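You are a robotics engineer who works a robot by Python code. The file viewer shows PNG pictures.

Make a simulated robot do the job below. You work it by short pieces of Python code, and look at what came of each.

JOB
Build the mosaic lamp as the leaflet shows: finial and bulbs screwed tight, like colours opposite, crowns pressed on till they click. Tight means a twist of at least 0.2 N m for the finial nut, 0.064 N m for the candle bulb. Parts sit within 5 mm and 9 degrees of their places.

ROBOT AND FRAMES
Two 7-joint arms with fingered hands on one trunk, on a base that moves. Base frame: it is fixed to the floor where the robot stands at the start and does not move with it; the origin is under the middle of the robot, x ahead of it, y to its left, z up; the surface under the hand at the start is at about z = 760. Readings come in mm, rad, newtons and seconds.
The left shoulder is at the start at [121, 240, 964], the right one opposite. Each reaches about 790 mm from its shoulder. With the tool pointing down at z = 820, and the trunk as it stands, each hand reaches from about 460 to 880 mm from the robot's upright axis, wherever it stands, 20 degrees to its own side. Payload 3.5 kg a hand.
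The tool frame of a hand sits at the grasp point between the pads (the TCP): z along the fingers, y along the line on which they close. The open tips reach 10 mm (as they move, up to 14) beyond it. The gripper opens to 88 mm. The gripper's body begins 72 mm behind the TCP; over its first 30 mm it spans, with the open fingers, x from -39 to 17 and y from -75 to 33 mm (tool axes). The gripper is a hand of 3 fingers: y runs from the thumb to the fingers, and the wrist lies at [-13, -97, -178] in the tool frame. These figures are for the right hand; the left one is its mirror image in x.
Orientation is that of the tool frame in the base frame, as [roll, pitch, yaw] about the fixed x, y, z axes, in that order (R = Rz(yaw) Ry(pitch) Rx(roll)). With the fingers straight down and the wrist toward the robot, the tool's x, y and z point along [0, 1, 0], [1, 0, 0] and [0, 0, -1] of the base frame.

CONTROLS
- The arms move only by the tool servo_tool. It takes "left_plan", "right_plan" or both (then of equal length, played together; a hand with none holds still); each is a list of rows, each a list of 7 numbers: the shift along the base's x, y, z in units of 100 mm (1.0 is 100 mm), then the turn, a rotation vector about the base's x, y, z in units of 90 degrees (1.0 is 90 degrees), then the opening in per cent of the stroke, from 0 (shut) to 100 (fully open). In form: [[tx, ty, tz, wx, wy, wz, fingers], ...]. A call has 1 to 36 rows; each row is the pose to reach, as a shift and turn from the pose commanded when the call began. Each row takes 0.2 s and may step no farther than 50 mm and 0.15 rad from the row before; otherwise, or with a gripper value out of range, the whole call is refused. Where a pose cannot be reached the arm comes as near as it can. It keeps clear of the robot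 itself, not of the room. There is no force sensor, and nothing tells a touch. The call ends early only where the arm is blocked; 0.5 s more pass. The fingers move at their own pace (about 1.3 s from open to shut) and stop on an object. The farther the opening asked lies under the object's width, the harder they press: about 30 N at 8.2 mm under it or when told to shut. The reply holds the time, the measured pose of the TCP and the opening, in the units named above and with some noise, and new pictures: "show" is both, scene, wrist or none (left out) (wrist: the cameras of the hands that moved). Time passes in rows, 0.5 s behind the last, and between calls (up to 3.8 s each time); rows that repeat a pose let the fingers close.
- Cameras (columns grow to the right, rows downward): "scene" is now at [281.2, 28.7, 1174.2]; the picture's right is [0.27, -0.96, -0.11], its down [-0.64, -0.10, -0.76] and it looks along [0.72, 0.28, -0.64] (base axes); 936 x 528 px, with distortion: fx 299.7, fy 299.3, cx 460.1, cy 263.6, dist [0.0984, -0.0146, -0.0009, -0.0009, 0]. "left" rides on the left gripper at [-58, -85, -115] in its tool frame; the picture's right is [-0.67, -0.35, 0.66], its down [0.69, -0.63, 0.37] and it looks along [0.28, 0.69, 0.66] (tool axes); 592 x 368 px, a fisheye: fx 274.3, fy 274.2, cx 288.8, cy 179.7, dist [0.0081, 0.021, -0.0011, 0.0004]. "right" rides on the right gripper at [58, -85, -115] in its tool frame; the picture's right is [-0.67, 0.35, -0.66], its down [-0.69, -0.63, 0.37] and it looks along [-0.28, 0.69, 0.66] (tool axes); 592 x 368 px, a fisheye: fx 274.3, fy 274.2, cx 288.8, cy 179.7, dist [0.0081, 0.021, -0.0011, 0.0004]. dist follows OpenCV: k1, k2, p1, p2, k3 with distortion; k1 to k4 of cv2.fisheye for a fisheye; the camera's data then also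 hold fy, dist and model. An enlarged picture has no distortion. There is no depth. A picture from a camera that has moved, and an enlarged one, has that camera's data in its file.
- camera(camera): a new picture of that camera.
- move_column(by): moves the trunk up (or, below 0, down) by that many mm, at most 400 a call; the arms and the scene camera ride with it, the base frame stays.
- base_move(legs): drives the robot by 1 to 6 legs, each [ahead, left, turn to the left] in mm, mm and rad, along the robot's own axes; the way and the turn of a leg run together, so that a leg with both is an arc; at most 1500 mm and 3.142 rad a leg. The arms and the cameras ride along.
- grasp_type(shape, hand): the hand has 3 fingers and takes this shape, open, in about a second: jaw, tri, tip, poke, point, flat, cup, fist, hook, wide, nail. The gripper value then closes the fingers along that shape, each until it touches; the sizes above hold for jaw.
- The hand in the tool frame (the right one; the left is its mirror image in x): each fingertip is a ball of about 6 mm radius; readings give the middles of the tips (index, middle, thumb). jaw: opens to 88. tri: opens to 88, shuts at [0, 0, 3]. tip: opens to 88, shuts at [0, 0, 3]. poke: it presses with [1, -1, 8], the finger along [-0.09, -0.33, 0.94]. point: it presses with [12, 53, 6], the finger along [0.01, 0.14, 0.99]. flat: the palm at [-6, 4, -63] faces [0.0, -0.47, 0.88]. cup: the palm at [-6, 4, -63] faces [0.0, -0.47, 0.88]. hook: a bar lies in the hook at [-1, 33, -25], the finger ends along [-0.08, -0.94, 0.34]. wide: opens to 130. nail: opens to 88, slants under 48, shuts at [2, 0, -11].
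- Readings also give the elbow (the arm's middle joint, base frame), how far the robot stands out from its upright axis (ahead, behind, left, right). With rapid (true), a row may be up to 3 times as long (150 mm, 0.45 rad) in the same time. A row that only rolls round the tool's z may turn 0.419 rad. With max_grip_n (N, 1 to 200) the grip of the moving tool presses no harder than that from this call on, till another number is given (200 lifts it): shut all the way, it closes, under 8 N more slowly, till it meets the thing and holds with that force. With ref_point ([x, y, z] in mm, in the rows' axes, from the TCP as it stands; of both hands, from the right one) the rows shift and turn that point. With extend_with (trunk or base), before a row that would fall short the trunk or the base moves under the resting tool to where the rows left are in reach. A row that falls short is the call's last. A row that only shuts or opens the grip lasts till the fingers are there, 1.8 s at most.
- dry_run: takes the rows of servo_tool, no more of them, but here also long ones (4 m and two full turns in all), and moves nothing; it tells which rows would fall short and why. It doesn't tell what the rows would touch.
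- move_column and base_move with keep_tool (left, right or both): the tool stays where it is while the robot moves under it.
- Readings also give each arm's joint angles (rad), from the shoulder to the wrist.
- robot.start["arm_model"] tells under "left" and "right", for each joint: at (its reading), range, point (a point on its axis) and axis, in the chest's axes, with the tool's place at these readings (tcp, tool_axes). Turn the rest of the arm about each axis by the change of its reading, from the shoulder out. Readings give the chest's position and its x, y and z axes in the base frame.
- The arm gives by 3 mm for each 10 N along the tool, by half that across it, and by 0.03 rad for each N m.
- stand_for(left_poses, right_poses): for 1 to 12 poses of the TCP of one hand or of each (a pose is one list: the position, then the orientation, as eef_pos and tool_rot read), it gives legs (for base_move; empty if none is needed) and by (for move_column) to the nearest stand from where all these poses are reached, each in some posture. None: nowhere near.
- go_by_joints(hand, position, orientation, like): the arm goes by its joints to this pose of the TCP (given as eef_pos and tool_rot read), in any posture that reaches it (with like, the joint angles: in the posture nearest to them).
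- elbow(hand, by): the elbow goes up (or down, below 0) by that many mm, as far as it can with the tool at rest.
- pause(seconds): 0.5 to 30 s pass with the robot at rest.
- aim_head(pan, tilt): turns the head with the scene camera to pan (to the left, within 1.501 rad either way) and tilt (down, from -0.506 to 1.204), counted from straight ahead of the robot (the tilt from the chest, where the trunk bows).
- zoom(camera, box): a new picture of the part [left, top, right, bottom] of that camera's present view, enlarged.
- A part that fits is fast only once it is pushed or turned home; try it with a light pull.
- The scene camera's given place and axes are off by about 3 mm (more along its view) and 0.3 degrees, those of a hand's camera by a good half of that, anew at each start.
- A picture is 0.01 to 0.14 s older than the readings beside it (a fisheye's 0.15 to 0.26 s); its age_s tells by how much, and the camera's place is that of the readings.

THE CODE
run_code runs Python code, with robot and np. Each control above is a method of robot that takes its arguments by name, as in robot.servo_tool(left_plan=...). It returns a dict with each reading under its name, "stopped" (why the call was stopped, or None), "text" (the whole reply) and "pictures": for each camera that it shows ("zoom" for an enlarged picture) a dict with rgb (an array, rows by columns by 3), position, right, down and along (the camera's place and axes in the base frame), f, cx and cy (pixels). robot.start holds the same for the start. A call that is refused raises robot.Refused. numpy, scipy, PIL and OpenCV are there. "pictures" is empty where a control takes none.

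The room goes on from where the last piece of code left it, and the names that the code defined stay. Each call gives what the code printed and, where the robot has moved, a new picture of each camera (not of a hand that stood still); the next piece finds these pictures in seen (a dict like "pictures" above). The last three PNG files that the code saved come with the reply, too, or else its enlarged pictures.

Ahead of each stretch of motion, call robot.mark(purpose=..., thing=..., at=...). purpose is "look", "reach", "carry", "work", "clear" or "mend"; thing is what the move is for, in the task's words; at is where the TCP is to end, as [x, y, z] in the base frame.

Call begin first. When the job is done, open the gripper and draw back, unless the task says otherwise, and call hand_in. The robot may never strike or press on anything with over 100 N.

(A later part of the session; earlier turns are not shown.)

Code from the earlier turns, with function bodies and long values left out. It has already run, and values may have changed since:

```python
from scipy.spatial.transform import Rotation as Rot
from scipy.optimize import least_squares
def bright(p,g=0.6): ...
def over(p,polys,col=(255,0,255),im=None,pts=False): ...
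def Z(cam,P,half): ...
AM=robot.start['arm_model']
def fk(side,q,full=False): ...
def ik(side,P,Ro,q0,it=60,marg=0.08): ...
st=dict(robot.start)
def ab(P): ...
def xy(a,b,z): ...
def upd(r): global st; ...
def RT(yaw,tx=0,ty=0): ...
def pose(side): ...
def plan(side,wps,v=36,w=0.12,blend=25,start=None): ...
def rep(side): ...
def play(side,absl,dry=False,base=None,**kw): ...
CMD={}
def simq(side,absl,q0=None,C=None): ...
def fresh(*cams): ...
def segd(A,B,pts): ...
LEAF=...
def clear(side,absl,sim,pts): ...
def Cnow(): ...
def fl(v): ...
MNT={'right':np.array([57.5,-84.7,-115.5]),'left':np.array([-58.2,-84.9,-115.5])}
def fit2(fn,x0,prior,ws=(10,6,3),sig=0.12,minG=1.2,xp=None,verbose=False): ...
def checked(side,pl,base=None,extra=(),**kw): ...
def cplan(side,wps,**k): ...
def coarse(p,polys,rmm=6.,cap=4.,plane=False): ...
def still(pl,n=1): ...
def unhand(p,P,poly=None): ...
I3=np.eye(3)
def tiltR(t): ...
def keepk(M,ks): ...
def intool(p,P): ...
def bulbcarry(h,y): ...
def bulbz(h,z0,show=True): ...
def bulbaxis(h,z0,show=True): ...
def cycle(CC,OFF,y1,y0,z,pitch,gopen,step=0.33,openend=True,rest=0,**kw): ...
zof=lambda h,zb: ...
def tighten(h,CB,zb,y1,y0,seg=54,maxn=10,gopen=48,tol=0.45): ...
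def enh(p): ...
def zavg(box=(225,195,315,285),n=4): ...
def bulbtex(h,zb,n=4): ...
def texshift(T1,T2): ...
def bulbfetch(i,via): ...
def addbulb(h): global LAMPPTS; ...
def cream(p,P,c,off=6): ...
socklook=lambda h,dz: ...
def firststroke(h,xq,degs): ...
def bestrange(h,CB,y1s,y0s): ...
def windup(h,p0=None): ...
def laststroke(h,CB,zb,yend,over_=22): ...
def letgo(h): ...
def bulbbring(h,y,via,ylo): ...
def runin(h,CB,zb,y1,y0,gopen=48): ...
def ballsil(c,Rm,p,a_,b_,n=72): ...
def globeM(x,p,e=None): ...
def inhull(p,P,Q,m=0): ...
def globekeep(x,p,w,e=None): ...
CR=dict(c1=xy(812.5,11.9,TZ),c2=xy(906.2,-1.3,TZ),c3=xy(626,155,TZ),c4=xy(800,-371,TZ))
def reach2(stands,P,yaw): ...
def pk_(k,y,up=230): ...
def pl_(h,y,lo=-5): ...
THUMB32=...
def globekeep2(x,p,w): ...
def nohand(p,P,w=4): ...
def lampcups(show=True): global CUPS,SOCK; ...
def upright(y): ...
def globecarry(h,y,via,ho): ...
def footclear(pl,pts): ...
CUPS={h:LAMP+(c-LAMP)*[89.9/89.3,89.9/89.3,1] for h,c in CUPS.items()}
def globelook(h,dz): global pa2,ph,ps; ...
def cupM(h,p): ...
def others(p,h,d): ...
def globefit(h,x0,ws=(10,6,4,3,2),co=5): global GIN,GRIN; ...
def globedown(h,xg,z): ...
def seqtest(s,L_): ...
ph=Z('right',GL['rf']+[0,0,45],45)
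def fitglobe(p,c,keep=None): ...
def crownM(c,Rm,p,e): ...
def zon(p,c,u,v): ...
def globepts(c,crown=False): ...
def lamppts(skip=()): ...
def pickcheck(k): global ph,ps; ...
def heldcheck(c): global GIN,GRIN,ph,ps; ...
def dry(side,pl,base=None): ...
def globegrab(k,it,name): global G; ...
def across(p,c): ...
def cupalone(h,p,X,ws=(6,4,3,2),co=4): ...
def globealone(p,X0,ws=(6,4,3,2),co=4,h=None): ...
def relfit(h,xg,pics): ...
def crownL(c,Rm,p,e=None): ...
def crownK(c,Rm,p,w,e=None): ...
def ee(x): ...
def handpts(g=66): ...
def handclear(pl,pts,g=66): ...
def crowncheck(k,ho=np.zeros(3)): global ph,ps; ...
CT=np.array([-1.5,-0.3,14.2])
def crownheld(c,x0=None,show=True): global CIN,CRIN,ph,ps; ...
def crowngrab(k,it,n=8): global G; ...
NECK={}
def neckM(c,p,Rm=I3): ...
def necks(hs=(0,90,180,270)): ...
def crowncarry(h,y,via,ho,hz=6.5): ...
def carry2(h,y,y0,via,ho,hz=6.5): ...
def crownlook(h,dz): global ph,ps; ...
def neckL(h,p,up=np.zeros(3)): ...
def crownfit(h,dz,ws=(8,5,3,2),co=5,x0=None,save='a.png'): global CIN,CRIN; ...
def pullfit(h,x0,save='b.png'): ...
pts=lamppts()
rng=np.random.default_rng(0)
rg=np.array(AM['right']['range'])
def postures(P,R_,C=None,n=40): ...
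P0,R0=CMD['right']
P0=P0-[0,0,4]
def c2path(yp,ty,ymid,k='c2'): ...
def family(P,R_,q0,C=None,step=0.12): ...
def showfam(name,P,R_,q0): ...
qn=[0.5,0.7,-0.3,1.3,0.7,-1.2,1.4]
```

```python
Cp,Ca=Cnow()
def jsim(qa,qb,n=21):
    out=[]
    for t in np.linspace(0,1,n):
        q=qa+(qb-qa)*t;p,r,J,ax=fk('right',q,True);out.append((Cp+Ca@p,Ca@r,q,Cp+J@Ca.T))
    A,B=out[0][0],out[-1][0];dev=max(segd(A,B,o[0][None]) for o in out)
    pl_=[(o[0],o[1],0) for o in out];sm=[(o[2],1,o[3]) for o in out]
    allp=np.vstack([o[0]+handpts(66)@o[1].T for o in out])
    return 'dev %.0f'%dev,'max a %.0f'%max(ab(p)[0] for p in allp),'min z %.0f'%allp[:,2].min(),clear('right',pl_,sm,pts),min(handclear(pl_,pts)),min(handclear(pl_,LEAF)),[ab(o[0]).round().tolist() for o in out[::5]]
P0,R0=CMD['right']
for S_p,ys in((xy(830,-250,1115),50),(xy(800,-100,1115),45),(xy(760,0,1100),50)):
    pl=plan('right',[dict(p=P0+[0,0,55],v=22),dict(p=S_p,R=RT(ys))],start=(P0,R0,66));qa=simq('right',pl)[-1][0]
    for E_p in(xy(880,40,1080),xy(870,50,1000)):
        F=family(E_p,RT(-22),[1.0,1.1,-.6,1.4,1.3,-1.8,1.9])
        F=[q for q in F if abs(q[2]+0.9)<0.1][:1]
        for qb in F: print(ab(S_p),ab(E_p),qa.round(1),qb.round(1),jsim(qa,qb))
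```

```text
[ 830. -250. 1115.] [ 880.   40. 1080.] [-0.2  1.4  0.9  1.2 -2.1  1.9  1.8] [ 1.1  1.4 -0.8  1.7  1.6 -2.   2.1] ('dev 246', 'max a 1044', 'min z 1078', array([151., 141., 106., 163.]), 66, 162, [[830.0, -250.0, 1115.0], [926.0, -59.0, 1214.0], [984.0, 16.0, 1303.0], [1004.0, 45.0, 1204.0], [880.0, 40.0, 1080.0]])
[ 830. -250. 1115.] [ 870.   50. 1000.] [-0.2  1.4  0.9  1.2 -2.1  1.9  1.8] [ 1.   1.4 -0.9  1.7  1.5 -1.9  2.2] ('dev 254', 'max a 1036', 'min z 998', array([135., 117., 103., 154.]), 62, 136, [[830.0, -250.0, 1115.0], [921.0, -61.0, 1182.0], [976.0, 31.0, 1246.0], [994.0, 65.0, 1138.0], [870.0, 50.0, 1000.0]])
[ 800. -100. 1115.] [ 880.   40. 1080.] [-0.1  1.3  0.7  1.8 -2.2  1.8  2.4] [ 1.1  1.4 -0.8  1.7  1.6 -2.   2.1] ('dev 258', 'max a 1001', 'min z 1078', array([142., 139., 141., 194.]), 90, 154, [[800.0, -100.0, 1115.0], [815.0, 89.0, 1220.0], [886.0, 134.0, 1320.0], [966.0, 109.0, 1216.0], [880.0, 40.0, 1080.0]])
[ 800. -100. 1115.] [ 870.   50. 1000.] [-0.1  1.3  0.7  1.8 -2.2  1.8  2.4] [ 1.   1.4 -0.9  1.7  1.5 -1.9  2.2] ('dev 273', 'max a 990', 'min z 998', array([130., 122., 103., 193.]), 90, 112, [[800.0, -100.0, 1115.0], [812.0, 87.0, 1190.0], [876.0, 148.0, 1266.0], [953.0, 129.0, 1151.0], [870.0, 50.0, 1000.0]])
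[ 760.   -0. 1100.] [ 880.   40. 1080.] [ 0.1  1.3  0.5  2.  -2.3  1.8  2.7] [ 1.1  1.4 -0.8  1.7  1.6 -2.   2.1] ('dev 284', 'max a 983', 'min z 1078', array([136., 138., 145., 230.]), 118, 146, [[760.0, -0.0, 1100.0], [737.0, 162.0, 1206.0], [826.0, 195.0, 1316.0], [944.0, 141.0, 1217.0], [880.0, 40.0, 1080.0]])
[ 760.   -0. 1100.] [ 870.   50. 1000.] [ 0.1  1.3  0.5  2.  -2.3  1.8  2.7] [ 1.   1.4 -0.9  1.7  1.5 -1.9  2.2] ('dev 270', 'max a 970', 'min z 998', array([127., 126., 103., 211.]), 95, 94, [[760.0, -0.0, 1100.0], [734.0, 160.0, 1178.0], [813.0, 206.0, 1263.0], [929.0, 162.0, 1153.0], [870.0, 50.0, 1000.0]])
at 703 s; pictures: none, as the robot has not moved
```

```python
E_p=xy(875,35,1085);RE_=RT(-22)
F=family(E_p,RE_,[1.0,1.1,-.6,1.4,1.3,-1.8,1.9])
for q in F[::4]: print(q.round(2),ab((Cp+fk('right',q,True)[2]@Ca.T)[3]).round())
qb=min(F,key=lambda q:abs(q[2]+1.3));print(qb)
for S_p,ys,tx in((xy(830,-130,1150),45,-25),(xy(830,-130,1150),45,25),(xy(850,-100,1180),45,35),(xy(860,-60,1200),45,45)):
    pl=plan('right',[dict(p=P0+[0,0,55],v=22),dict(p=S_p,R=RT(ys,tx))],start=(P0,R0,66));sim=simq('right',pl);qa=sim[-1][0]
    print(ab(S_p),tx,len(pl),dry('right',pl),qa.round(1),clear('right',pl[3:],sim[3:],pts),jsim(qa,qb))
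```

```text
[ 0.77  0.83  0.09  1.68  1.46 -2.8   2.11] [ 633.  -98. 1073.]
[ 0.78  1.09 -0.16  1.68  1.57 -2.52  2.15] [ 639. -148. 1123.]
[ 0.88  1.31 -0.46  1.69  1.63 -2.23  2.14] [ 639. -176. 1179.]
[ 1.08  1.45 -0.8   1.7   1.66 -2.01  2.12] [ 635. -185. 1226.]
[ 1.33  1.53 -1.16  1.71  1.68 -1.84  2.11] [ 630. -185. 1263.]
[ 1.61  1.55 -1.52  1.71  1.69 -1.7   2.09] [ 626. -181. 1292.]
[ 1.88  1.54 -1.89  1.71  1.7  -1.56  2.08] [ 620. -172. 1320.]
[ 2.15  1.48 -2.25  1.7   1.72 -1.4   2.05] [ 614. -157. 1351.]
[ 1.47  1.54 -1.34  1.71  1.68 -1.76  2.1 ]
[ 830. -130. 1150.] -25 9 every row is in reach [-0.   1.1  1.   1.7 -2.2  1.7  2.3] [187. 158.  85. 158.] ('dev 310', 'max a 974', 'min z 1083', array([118., 119., 146., 175.]), 113, 137, [[830.0, -130.0, 1150.0], [820.0, 100.0, 1284.0], [854.0, 193.0, 1351.0], [933.0, 186.0, 1231.0], [875.0, 35.0, 1085.0]])
[ 830. -130. 1150.] 25 9 every row is in reach [ 0.6  1.7 -0.2  1.3 -2.1  2.1  2.2] [229. 182.  87. 161.] ('dev 245', 'max a 1019', 'min z 1083', array([213., 207., 146., 231.]), 108, 165, [[830.0, -130.0, 1150.0], [873.0, 55.0, 1191.0], [925.0, 139.0, 1293.0], [982.0, 102.0, 1228.0], [875.0, 35.0, 1085.0]])
[ 850. -100. 1180.] 35 10 every row is in reach [ 1.3  1.5 -0.8  1.  -2.6  2.5  1.8] [214. 184.  90. 163.] ('dev 290', 'max a 1023', 'min z 1083', array([216., 220., 146., 243.]), 115, 164, [[850.0, -100.0, 1180.0], [900.0, 63.0, 1194.0], [921.0, 185.0, 1308.0], [987.0, 134.0, 1266.0], [875.0, 35.0, 1085.0]])
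[ 860.  -60. 1200.] 45 12 every row is in reach [ 1.7  1.3 -1.2  0.7 -2.8  2.8  1.5] [212. 181.  86. 159.] ('dev 293', 'max a 1035', 'min z 1083', array([224., 220., 146., 243.]), 115, 164, [[860.0, -60.0, 1200.0], [927.0, 67.0, 1181.0], [945.0, 208.0, 1287.0], [1000.0, 148.0, 1268.0], [875.0, 35.0, 1085.0]])
at 703 s; pictures: scene
```

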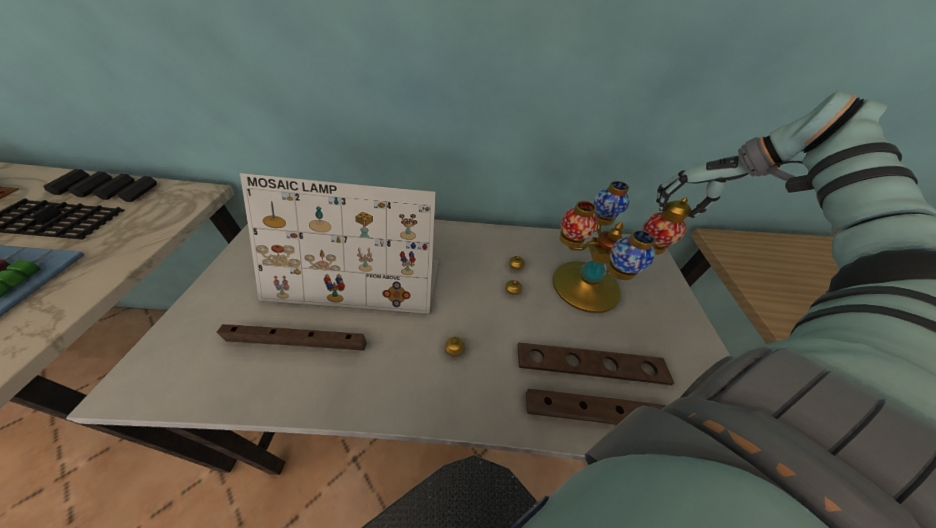

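```python
S_p=P0+xy(-18,25,85);RS=RT(55)
pl0=plan('right',[dict(p=P0+[0,0,52],v=22),dict(p=S_p,R=RS)],start=(P0,R0,66));qa=simq('right',pl0)[-1][0];print(qa)
Rg=RT(-22);G=CR['c2']+xy(-1.5,-1,0)-Rg@CT
def fkw(q): p,r=fk('right',np.array(q,float));return Cp+Ca@p,Ca@r
for qb in([0.6,1.3,-0.5,1.7,0.6,-0.7,2.0],[0.5,1.3,-0.6,1.8,0.6,-0.8,2.0],[0.4,1.4,-0.6,1.75,0.7,-0.8,1.9],[0.4,1.3,-0.5,1.7,0.9,-0.8,1.7],[0.5,1.35,-0.7,1.75,0.9,-0.9,1.9]):
    qb=np.array(qb);Pm,Rm_=fkw(qb)
    pl=plan('right',[dict(p=G+xy(-5,25,240),R=Rg),dict(p=G+xy(0,12,120)),dict(p=G+[0,0,40]),dict(p=G,v=25)],v=38,start=(Pm,Rm_,66));sim=simq('right',pl,q0=qb)
    print(qb,ab(Pm).round(),ab(Rm_[:,2]).round(2),jsim(qa,qb)[:6],len(pl),sim[-1][0].round(1),all(s[1] for s in sim),clear('right',pl,sim,pts),min(handclear(pl,LEAF)))
```

```text
[-0.26  1.43  0.88  1.19 -2.05  1.96  1.68]
[ 0.6  1.3 -0.5  1.7  0.6 -0.7  2. ] [ 925.  151. 1068.] [ 0.31  0.7  -0.65] ('dev 118', 'max a 986', 'min z 1046', array([116.,  91., 105., 138.]), 61, 72) 17 [ 0.7  1.1 -0.9  1.2  0.9 -1.2  1.9] True [ 80.  32.  29. 127.] 74
[ 0.5  1.3 -0.6  1.8  0.6 -0.8  2. ] [874. 137. 970.] [ 0.21  0.56 -0.8 ] ('dev 146', 'max a 961', 'min z 953', array([118.,  69.,  71., 116.]), 59, 75) 15 [ 0.7  1.1 -0.9  1.2  0.9 -1.2  1.9] True [ 80.  32.  29. 127.] 79
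[ 0.4   1.4  -0.6   1.75  0.7  -0.8   1.9 ] [887.  56. 931.] [ 0.2   0.4  -0.89] ('dev 169', 'max a 976', 'min z 917', array([145.,  48.,  31., 108.]), 46, 155) 14 [ 0.7  1.  -0.9  1.2  0.9 -1.2  1.9] True [ 80.  32.  29. 127.] 159
[ 0.4  1.3 -0.5  1.7  0.9 -0.8  1.7] [881.  87. 931.] [ 0.09  0.49 -0.87] ('dev 176', 'max a 988', 'min z 920', array([126.,  45.,  37., 109.]), 56, 128) 14 [ 0.6  1.  -0.8  1.2  0.9 -1.3  1.9] True [ 81.  32.  29. 127.] 130
[ 0.5   1.35 -0.7   1.75  0.9  -0.9   1.9 ] [858.  86. 904.] [ 0.05  0.42 -0.91] ('dev 190', 'max a 977', 'min z 897', array([127.,  49.,  45., 111.]), 59, 125) 13 [ 0.7  1.1 -0.9  1.2  0.9 -1.2  1.9] True [ 80.  32.  29. 127.] 128
at 703 s; pictures: none, as the robot has not moved
```

```python
S_p=xy(835,-70,1112);RS=RT(55)
pl0=plan('right',[dict(p=P0+[0,0,58],v=22),dict(p=S_p,R=RS)],start=(P0,R0,66));sim0=simq('right',pl0);qa=sim0[-1][0];print(qa,dry('right',pl0),handclear(pl0,pts))
tgt=xy(925,100,1100)
def res(q):
    Pm,Rm_=fkw(q);return np.r_[(Pm-tgt)/10,(q[5]+0.8)*10,(q-qa)*[.5,.5,.3,.5,.5,0,.5],0.7*Rot.from_matrix(Rm_@Rg.T).as_rotvec()*3]
qb=least_squares(res,[0.6,1.4,-0.5,1.7,0.7,-0.75,2.0]).x;Pm,Rm_=fkw(qb)
pl=plan('right',[dict(p=G+xy(-2,35,245),R=Rg),dict(p=G+xy(0,15,120)),dict(p=G+[0,0,40]),dict(p=G,v=25)],v=38,start=(Pm,Rm_,66));sim=simq('right',pl,q0=qb)
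print(qb,ab(Pm).round(),ab(Rm_[:,2]).round(2),jsim(qa,qb),len(pl),sim[-1][0].round(1),all(s[1] for s in sim),clear('right',pl,sim,pts),min(handclear(pl,LEAF)))
```

```text
[ 0.17  1.37  0.46  1.58 -2.14  1.79  2.26] every row is in reach [20, 31, 44, 41, 45, 71, 80, 83, 87, 88]
[ 1.16  1.63 -1.17  1.78  0.9  -0.81  2.04] [ 925.  100. 1100.] [ 0.32  0.48 -0.82] ('dev 184', 'max a 968', 'min z 1080', array([164., 152., 134., 189.]), 88, 128, [[835.0, -70.0, 1112.0], [820.0, 93.0, 1161.0], [824.0, 182.0, 1224.0], [890.0, 184.0, 1213.0], [925.0, 100.0, 1100.0]]) 15 [ 0.9  1.1 -1.4  1.2  1.  -1.   2.1] True [ 93.  32.  31. 127.] 129
at 703 s; pictures: scene
```

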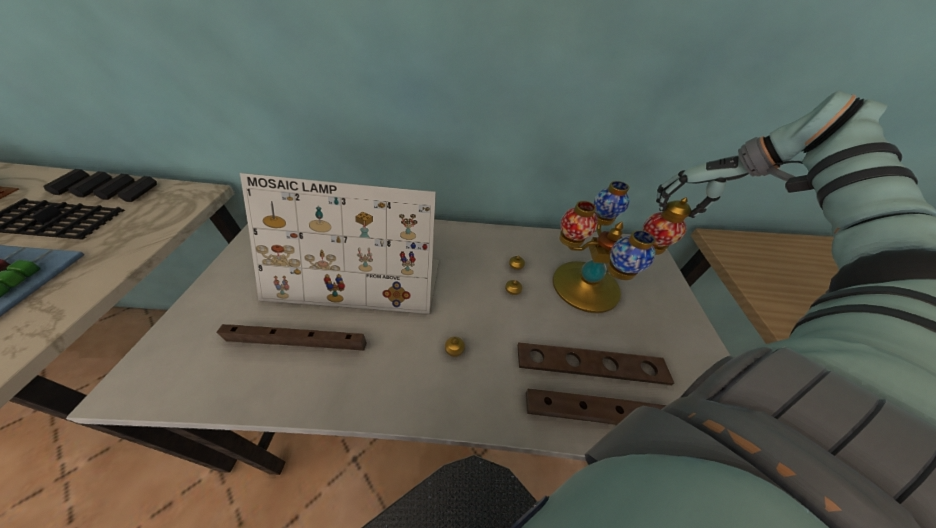

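```python
P1,R0=CMD['right'];P0=P1-[0,0,4.6]
robot.mark(purpose='work',thing='crown',at=fl(P0))
play('right',cplan('right',[dict(p=P0,v=3)]),base=CMD['right'])
S_p=xy(835,-150,1112);RS=RT(55)
robot.mark(purpose='clear',thing='crown',at=fl(S_p))
rel=[(P0,R0,66)]
pl0=rel+plan('right',[dict(p=P0+[0,0,60],v=20),dict(p=S_p,R=RS)],start=rel[0],v=34)
checked('right',pl0)
Cp,Ca=Cnow();qa=np.array(st['right_joint angles'])
qb=least_squares(res,qb).x;Pm,Rm_=fkw(qb);print(qb,ab(Pm),jsim(qa,qb))
fresh('scene');bright(Z('scene',NECK[270]-[0,0,30],34),0.6).save('a.png')
```

```text
right t 703.8 ab [ 841.29 -274.29 1031.  ] yaw 64.8 tilt [-0.03 -1.43  0.  ] w 34.2 elb [ 533.44 -296.57 1158.4 ] q [-0.12  1.38  0.62  0.95 -1.98  1.9   1.31]
right t 707.2 ab [ 833.63 -149.59 1113.9 ] yaw 55.0 tilt [-0.09  0.29 -0.  ] w 58.8 elb [ 536.62 -290.95 1155.4 ] q [-0.03  1.36  0.69  1.45 -2.12  1.89  2.  ]
[ 1.04  1.61 -1.03  1.77  0.9  -0.81  1.99] [ 925.14   99.62 1099.53] ('dev 163', 'max a 971', 'min z 1080', array([172., 153., 128., 175.]), 89, 129, [[831.0, -153.0, 1114.0], [849.0, 29.0, 1166.0], [855.0, 139.0, 1233.0], [907.0, 161.0, 1220.0], [925.0, 100.0, 1100.0]])
at 707 s; pictures: scene, right, a.png
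```

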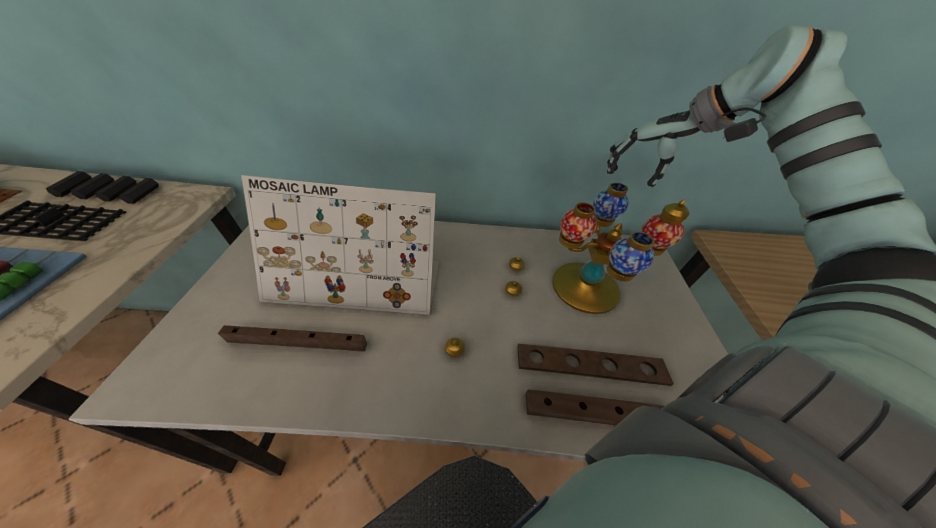

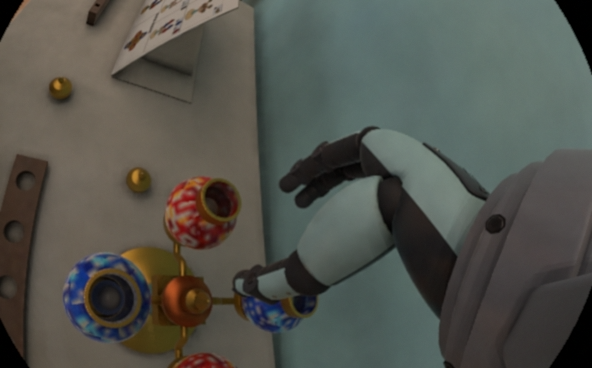

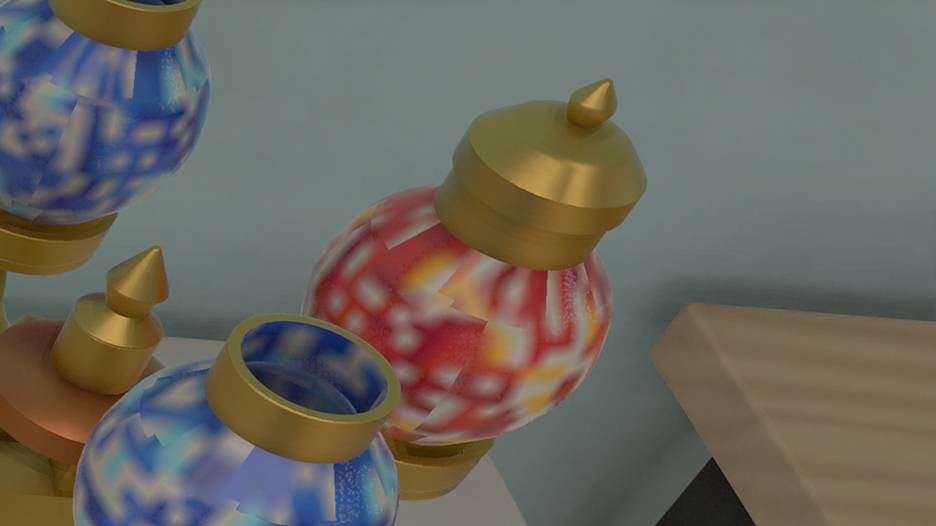

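```python
ps=Z('scene',NECK[270]+[0,0,3],19);pullfit(270,NECK[270]+[0,0,-7])
bright(Z('scene',CUPS[270],13),0.6).save('a.png')
robot.mark(purpose='reach',thing='crown',at=fl(G))
try:
    r=upd(robot.go_by_joints(hand='right',position=fl(Pm),orientation=fl(Rot.from_matrix(Rm_).as_euler('xyz')),like=fl(qb)));print(r['stopped']);rep('right')
    CMD['right']=(Pm,Rm_);print(ab(pose('right')[0]-Pm),np.degrees(Rot.from_matrix(pose('right')[1]@Rm_.T).as_rotvec()))
except robot.Refused as e: print(e)
```

```text
crown rise 0.1 globe rise -0.3
None
right t 710.8 ab [ 924.97  101.13 1100.2 ] yaw -4.6 tilt [-21.29  28.99 -10.7 ] w 58.9 elb [ 608.94 -220.89 1246.4 ] q [ 0.96  1.62 -0.94  1.78  0.91 -0.82  1.98]
[-0.17  1.51  0.67] [0.2  0.08 0.24]
at 711 s; pictures: scene, right, b.png, a.png
```

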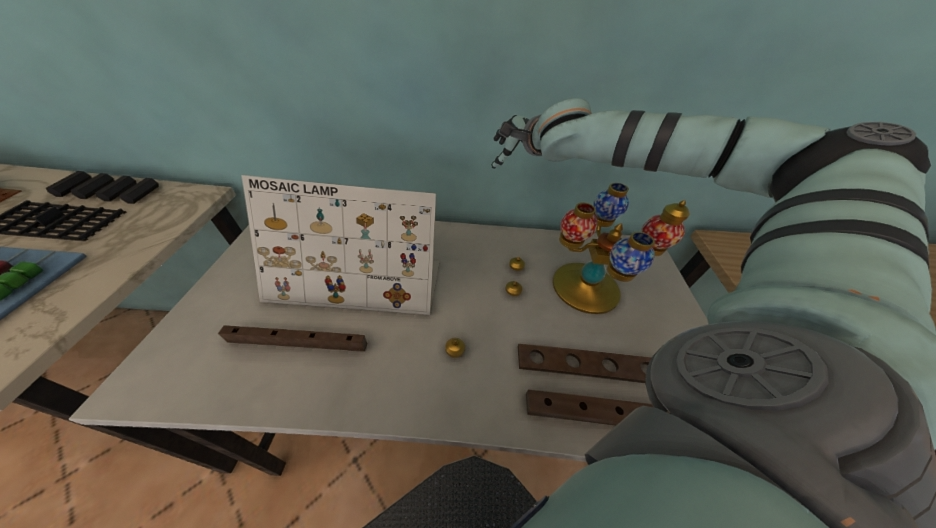

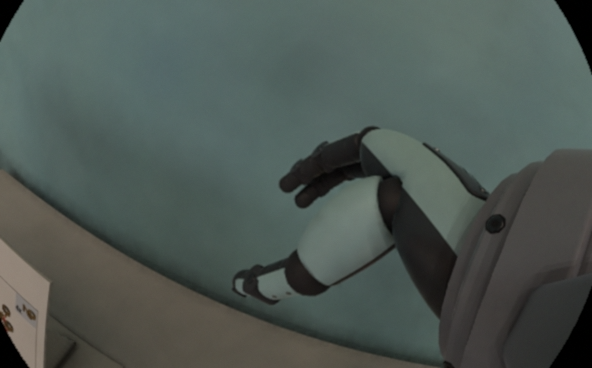

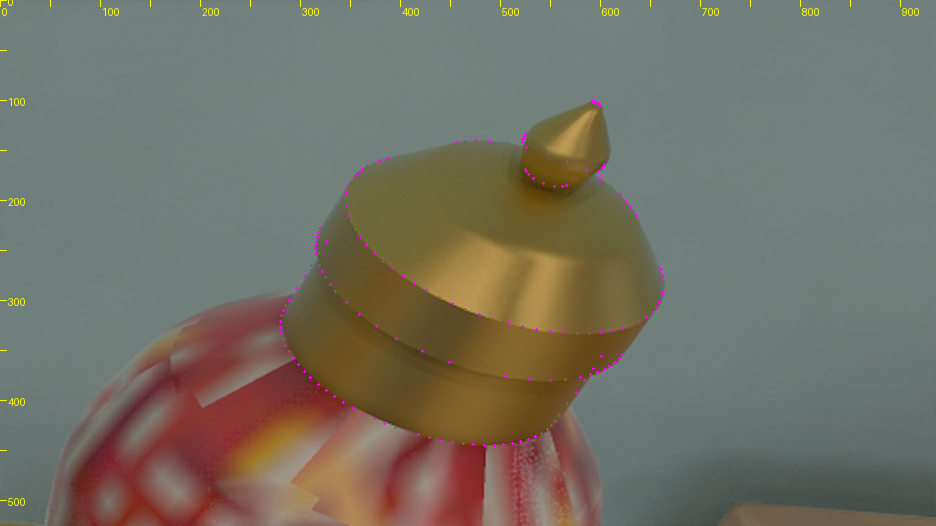

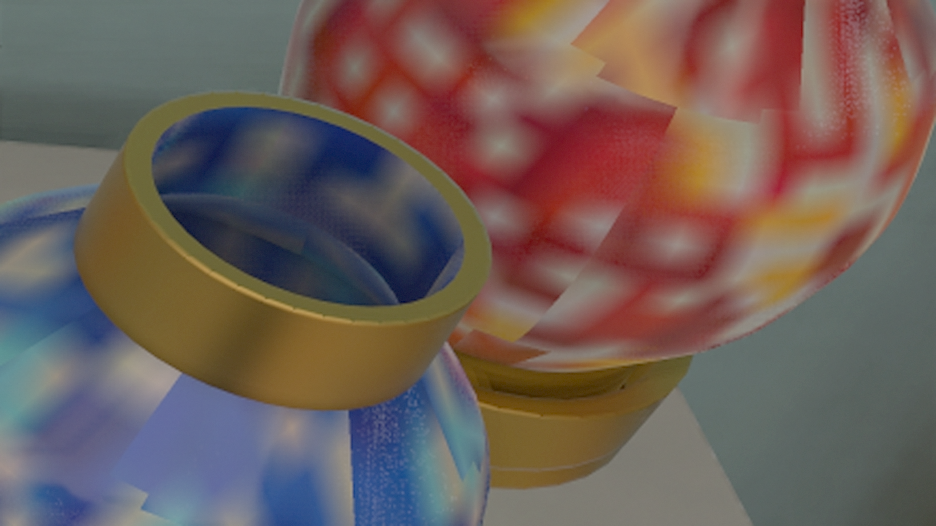

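```python
for yp in(-22,-28,-35):
    Rg=RT(yp);G=CR['c2']+xy(-1.5,-1,0)-Rg@CT
    pl=cplan('right',[dict(p=G+xy(0,40,245),R=Rg),dict(p=G+xy(0,14,120)),dict(p=G+[0,0,55]),dict(p=G,v=25)],v=34);sim=simq('right',pl)
    for yy in(20,45):
        ex=[(G+xy(0,15,150),Rg,0),(G+xy(0,15,320),Rg,0),(NECK[0]+[0,0,65],RT(yy),0),(NECK[0],RT(yy),0)]
        print(yp,yy,len(pl),dry('right',pl+ex)[:200],sim[-1][0].round(1),clear('right',pl,sim,pts),clear('right',pl,sim,LEAF),min(handclear(pl,pts)))
```

```text
-22 20 16 every row is in reach [ 0.8  1.1 -1.2  1.2  1.  -1.1  2. ] [ 85.  32.  29. 126.] [379. 148. 148.  93.] 43
-22 45 16 every row is in reach [ 0.8  1.1 -1.2  1.2  1.  -1.1  2. ] [ 85.  32.  29. 126.] [379. 148. 148.  93.] 43
-28 20 16 every row is in reach [ 0.8  1.1 -1.2  1.2  1.  -1.2  2.1] [ 85.  37.  33. 131.] [370. 139. 141.  87.] 45
-28 45 16 every row is in reach [ 0.8  1.1 -1.2  1.2  1.  -1.2  2.1] [ 85.  37.  33. 131.] [370. 139. 141.  87.] 45
-35 20 17 every row is in reach [ 0.9  1.  -1.2  1.1  1.1 -1.3  2.2] [ 86.  43.  38. 137.] [359. 127. 130.  83.] 44
-35 45 17 every row is in reach [ 0.9  1.  -1.2  1.1  1.1 -1.3  2.2] [ 86.  43.  38. 137.] [359. 127. 130.  83.] 44
at 711 s; pictures: scene
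```

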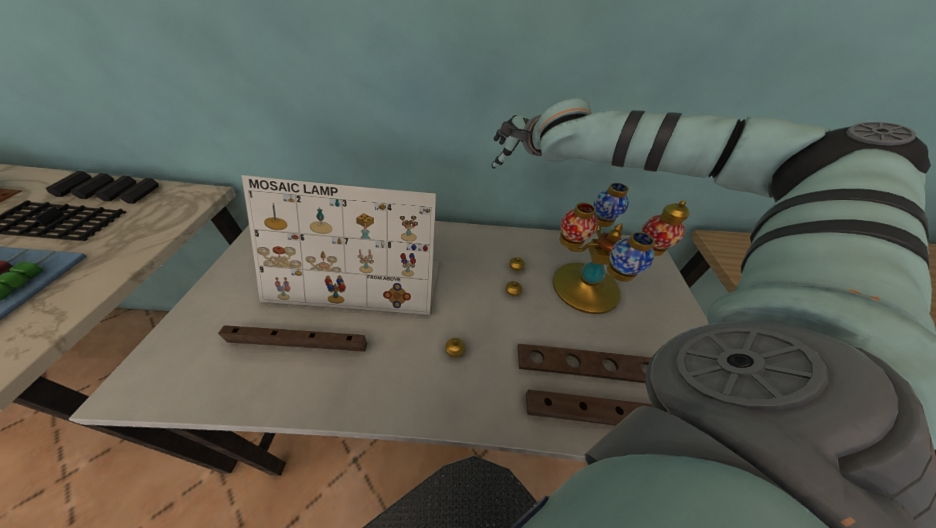

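```python
yp=-32;Rg=RT(yp);G=CR['c2']+xy(-1.5,-1,0)-Rg@CT
pl=cplan('right',[dict(p=G+xy(0,40,245),R=Rg),dict(p=G+xy(0,16,120),v=28),dict(p=G+xy(0,2,62),v=22),dict(p=G+[0,0,28],v=18)],v=34)
checked('right',still(pl,2),extra=[(G,Rg,66)])
it=crowncheck('c2')
```

```text
right t 714.8 ab [905.24   0.16 802.6 ] yaw -31.9 tilt [-0.03  0.06 -0.  ] w 58.9 elb [ 640.83 -138.92 1126.9 ] q [ 0.89  1.15 -1.26  1.25  1.12 -1.3   2.2 ]
crown-model [-0.17 -0.9  -1.12] in tool [-1.99  0.98 42.01] m 0.26403113172487924 [0.19 0.21 0.43]
at 715 s; pictures: scene, right, a.png
```

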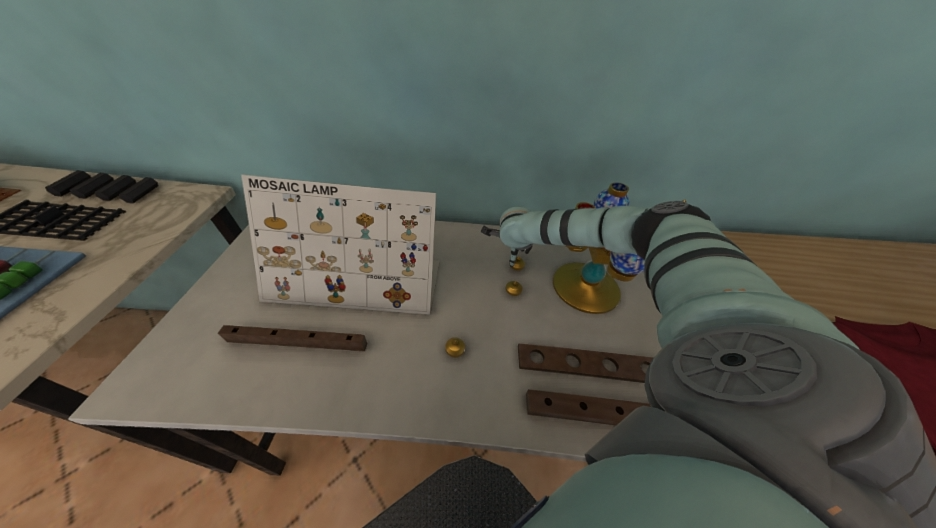

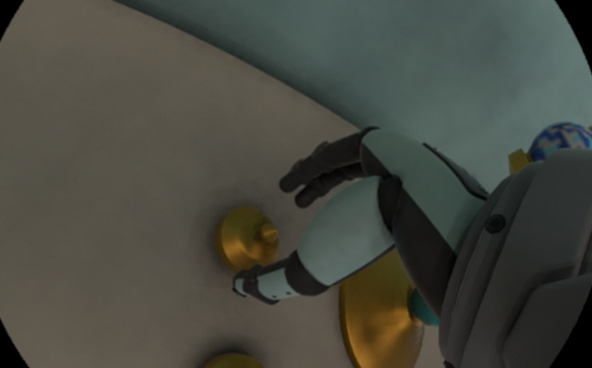

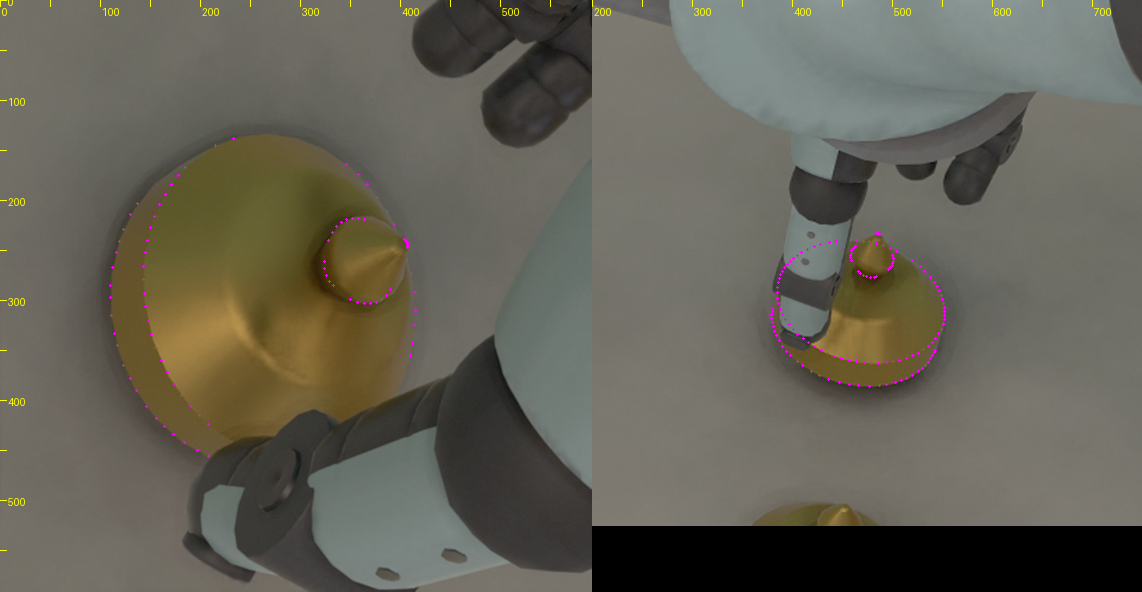

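```python
def crownheld(c,x0=None):
    "pose in the hand, from the hand picture alone"
    global ph,CIN,CRIN
    fresh('right');ph=Z('right',c+[0,0,22],62);P_,R_=pose('right');P_=np.array(ph['raw']['position'])-R_@MNT['right'];c0=P_+R_@[-2,0,14.2]
    def kp(X,w):
        Rm=tiltR(X[3:5]);return [k_&nohand(ph,l_,w+1)&unhand(ph,l_,THUMB32) for k_,l_ in zip(crownK(X[:3],Rm,ph,w),crownL(X[:3],Rm,ph))]
    x=np.r_[c0,0,0];x[:3]+=coarse(ph,keepk(crownL(c0,I3,ph),kp(x,3)),5);xp=np.r_[c0,0,0]
    for w in(8,5,3,2):
        kk=kp(x,w);fn=lambda x:[(ph,l_) for l_ in keepk(crownL(x[:3],tiltR(x[3:5]),ph),kk)]
        x,m,sd=fit2(fn,x,[1.5,1.5,1.2,.05,.05],ws=(w,),minG=0.4,xp=xp)
    CIN=intool(ph,x[:3]);CRIN=R_.T@tiltR(x[3:5])
    print('tilt',np.degrees(x[3:5]),'m %.2f'%m,'CIN',CIN,'band mid in tool',CIN+CRIN[:,2]*11.8,st['right_fingertips'])
    over(ph,[l_ for q,l_ in fn(x)],pts=True).save('a.png');return x
xh=crowngrab('c2',it)
```

```text
[906.65  -1.77 775.89]
right t 717.4 ab [907.16  -1.32 776.9 ] yaw -31.9 tilt [-0.03  0.06 -0.  ] w 39.3 elb [ 638.39 -130.53 1110.2 ] q [ 0.86  1.09 -1.27  1.16  1.07 -1.24  2.18]
right t 718.7 ab [905.43  -1.22 799.7 ] yaw -31.9 tilt [-0.03  0.06 -0.  ] w 37.8 elb [ 640.96 -136.59 1122.1 ] q [ 0.87  1.14 -1.25  1.24  1.11 -1.29  2.2 ]
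tilt [-0.43  0.04] m 0.36 CIN [-0.19 -0.65 15.07] band mid in tool [-0.09 -0.66  3.27] [[5.5, 24.8, 2.9], [-9.7, 23.1, 3.5], [-0.1, -26.8, 2.8]]
at 719 s; pictures: scene, right, a.png
```

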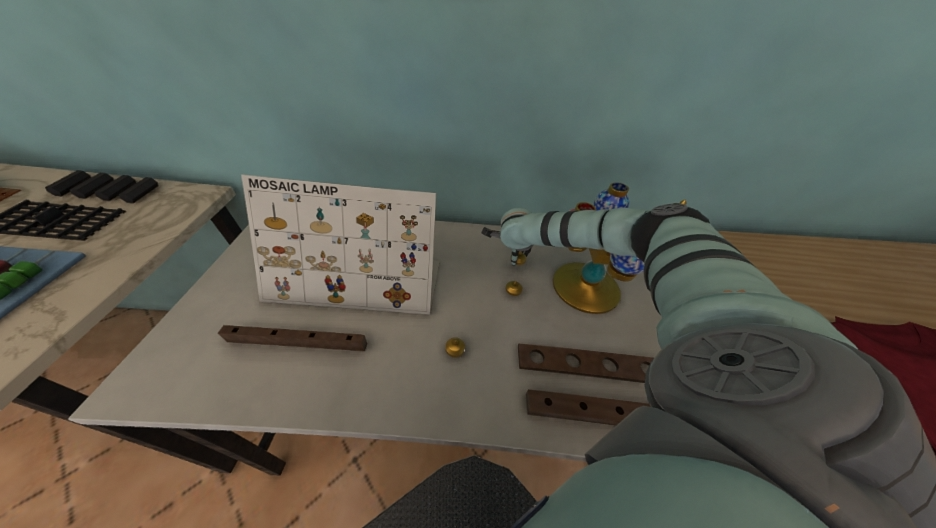

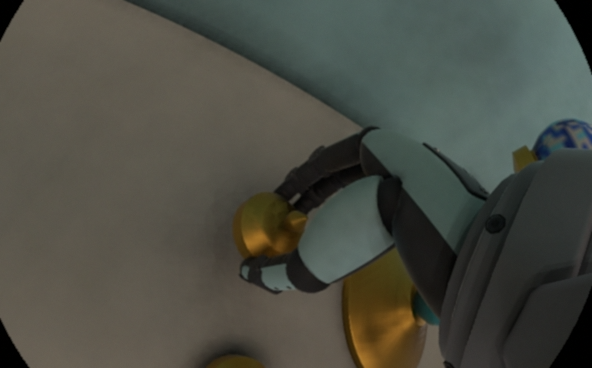

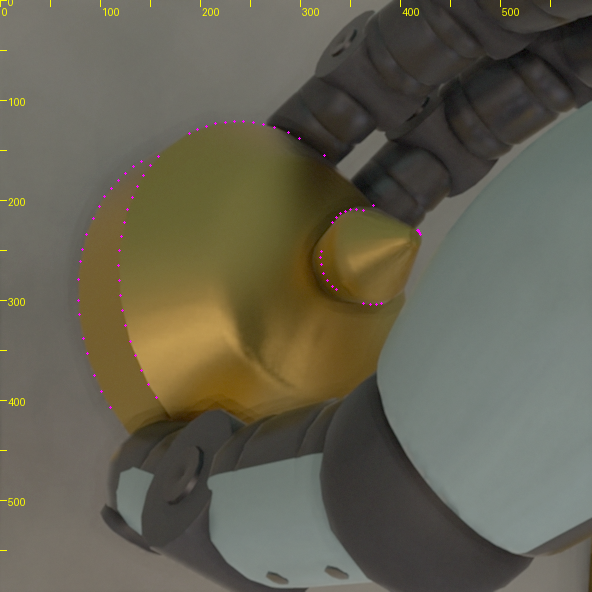

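```python
h=0;ho=xy(-0.5,-0.5,0);P0,R0=CMD['right']
def carry3(h,y,via,ho,hz=4.5):
    R_=RT(y);z=R_@CRIN[:,2];RQ=Rot.from_rotvec(np.cross(z,[0,0,1.])).as_matrix()@R_
    T=NECK[h]+ho+[0,0,hz]-RQ@CIN
    return T,RQ,cplan('right',[dict(p=v,R=RT(yy)) for v,yy in via[:-1]]+[dict(p=via[-1][0],R=RQ),dict(p=T+[0,0,18],v=20),dict(p=T,v=9)],v=32,w=0.13)
via=[(P0+xy(0,14,90),-32),(xy(912,22,1000),-22),(xy(925,-20,1078),5),(NECK[h]+xy(-2,15,56),0)]
T,RQ,pl=carry3(h,45,via,ho);sim=simq('right',pl)
t=dry('right',pl+[(T-[0,0,30],RQ,0)]);hc=handclear(pl,pts,45);cc=[int(np.linalg.norm(pts-(p+R_@CIN+[0,0,12]),axis=1).min()-23) for p,R_,g in pl]
print(t,sim[-1][0],clear('right',pl,sim,pts),hc,cc)
assert t.startswith('every') and min(hc[:-5])>25
robot.mark(purpose='carry',thing='crown',at=fl(T-[0,0,12]))
checked('right',still(pl,2))
crownlook(h,4.5);xc=crownfit(h,4.5)
```

```text
every row is in reach [ 0.77  1.67 -0.92  0.82  2.71 -1.24 -0.6 ] [93. 44. 37. 96.] [52, 52, 47, 51, 59, 74, 85, 83, 80, 75, 71, 62, 59, 64, 54, 50, 41, 30, 23, 20] [123, 105, 88, 78, 76, 72, 73, 73, 73, 75, 70, 60, 55, 50, 34, 26, 19, 8, 2, 0]
right t 723.4 ab [ 938.57 -192.96 1041.3 ] yaw 44.9 tilt [0.09 0.69 0.  ] w 37.4 elb [ 593.39 -242.39 1237.2 ] q [ 0.72  1.67 -0.85  0.82  2.7  -1.25 -0.59]
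plug-neck [ 1.02 -2.14  1.4 ] tilt [-0.06  0.67] d hand [ 2.25 -0.02 -0.7 ] d scene [-0.1  -0.29 -0.08] m 0.25 sd [0.18 0.14 0.13] band mid in tool [-0.02 -0.72  3.99] [[5.5, 24.8, 2.9], [-9.9, 22.5, 2.8], [-0.1, -26.8, 2.8]]
at 723 s; pictures: scene, right, a.png
```

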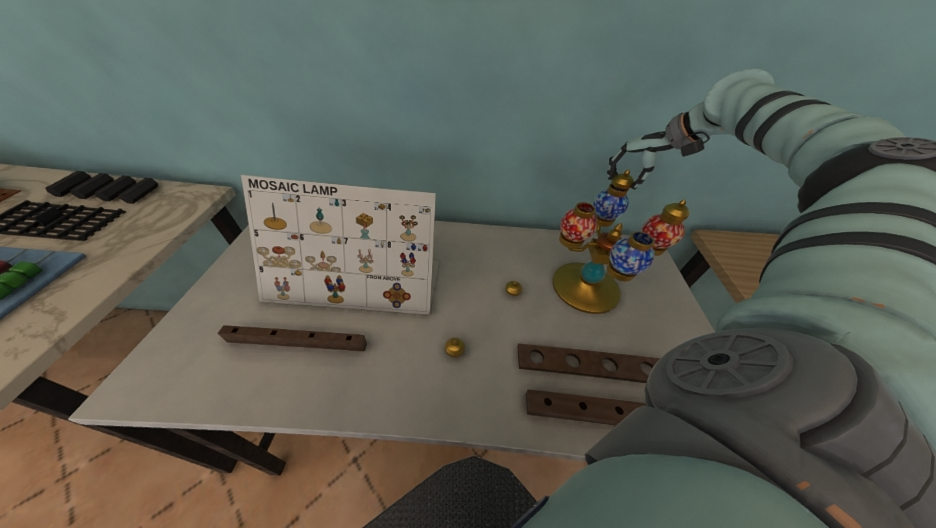

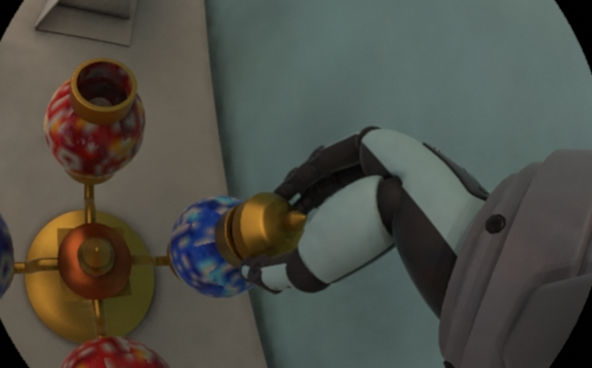

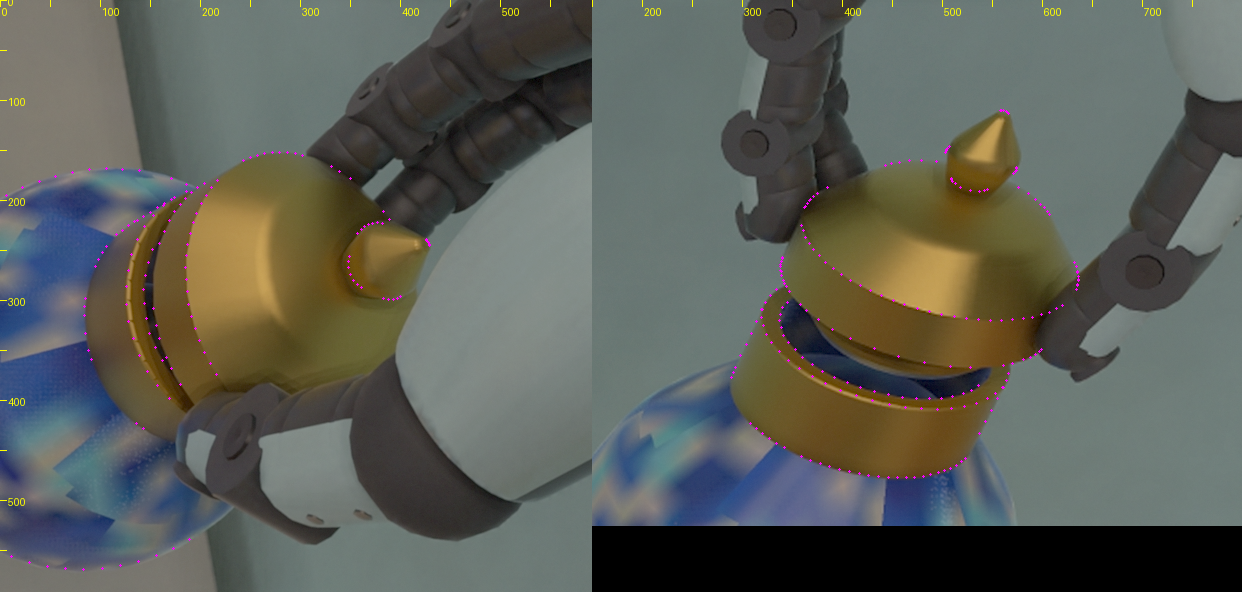

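```python
def crownin(h,xc,z=-4.2):
    P0,R0=CMD['right'];d=NECK[h]-xc[:3];Pa=P0+[d[0],d[1],min(0,d[2]+1.6)];Pn=P0+d+[0,0,z]
    checked('right',still(cplan('right',[dict(p=Pa,v=3,n=1.2),dict(p=Pa,n=0.8),dict(p=Pn,v=2.5)]),1))
    crownlook(h,z);x=crownfit(h,z,co=3,ws=(6,4,3,2));print(ab(CMD['right'][0]));return x
xc=crownin(h,xc)
```

```text
right t 724.8 ab [ 935.99 -190.4  1036.8 ] yaw 44.9 tilt [0.15 0.69 0.  ] w 37.4 elb [ 592.15 -247.64 1232.6 ] q [ 0.63  1.66 -0.71  0.84  2.64 -1.26 -0.56]
plug-neck [ 0.2   0.93 -3.03] tilt [0.09 0.56] d hand [ 1.43 -0.52 -0.55] d scene [-0.23 -0.18  0.16] m 0.33 sd [0.22 0.15 0.15] band mid in tool [-0.19 -0.2   4.39] [[5.5, 24.8, 2.9], [-9.9, 22.5, 2.8], [-0.1, -26.8, 2.8]]
[ 937.48 -190.45 1037.06]
at 725 s; pictures: scene, right, a.png
```

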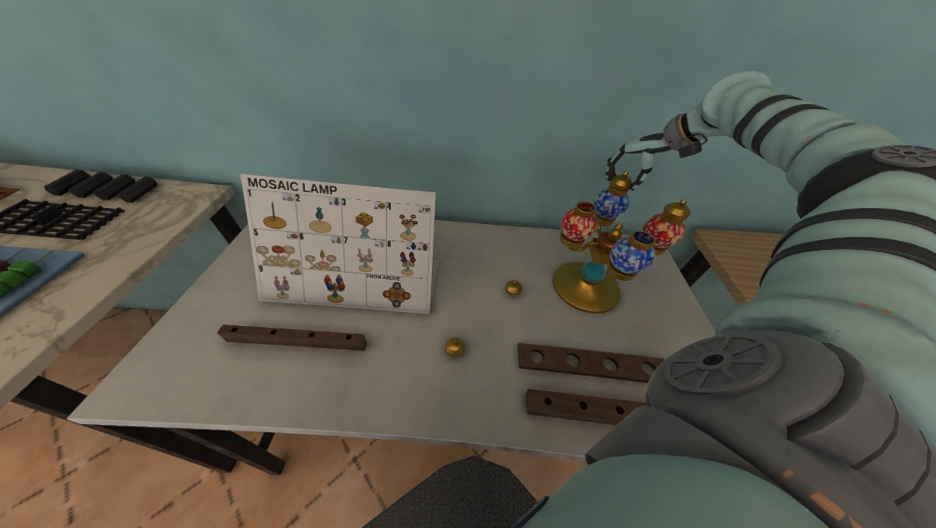

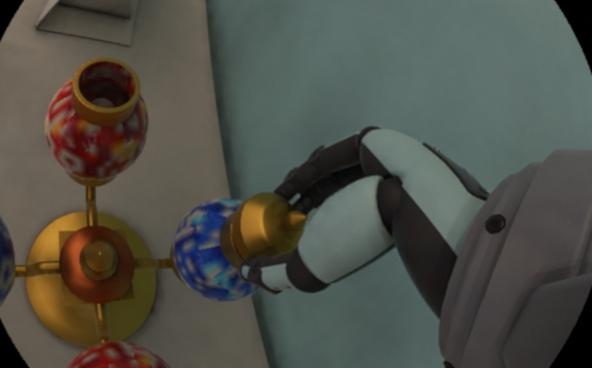

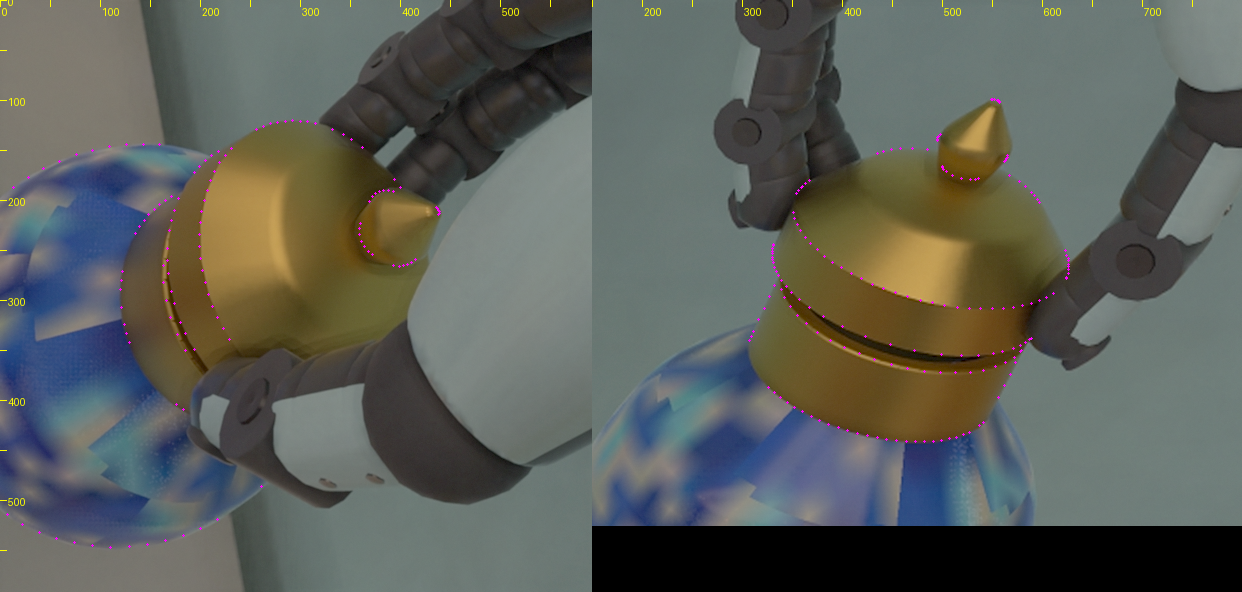

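```python
def crownpress(h,xc,over_=4.8):
    P0,R0=CMD['right'];d=NECK[h]-xc[:3];Pn=P0+[0.5*d[0],0.5*d[1],d[2]-7-over_]
    robot.mark(purpose='work',thing='crown',at=fl(Pn))
    checked('right',still(cplan('right',[dict(p=Pn,v=2.5)]),1),max_grip_n=20)
    crownlook(h,-7);x=crownfit(h,-7,co=3,ws=(6,4,3,2));print(ab(CMD['right'][0]))
    bright(Z('scene',NECK[h],9),0.6).save('b.png');return x
xc=crownpress(h,xc)
```

```text
right t 726.3 ab [ 937.55 -190.77 1032.4 ] yaw 44.9 tilt [-0.03  0.57 -0.  ] w 34.6 elb [ 594.13 -244.93 1217.8 ] q [ 0.58  1.63 -0.63  0.83  2.59 -1.27 -0.56]
plug-neck [ 0.04 -0.02 -7.14] tilt [0.   0.28] d hand [ 0.51 -1.1   0.96] d scene [-0.53 -1.02  0.06] m 0.23 sd [0.19 0.14 0.16] band mid in tool [-0.21 -0.5   3.28] [[6.3, 23.8, 2.3], [-9.9, 22.5, 2.8], [-0.1, -26.8, 1.6]]
[ 937.38 -190.91 1028.28]
at 726 s; pictures: scene, right, a.png, b.png
```

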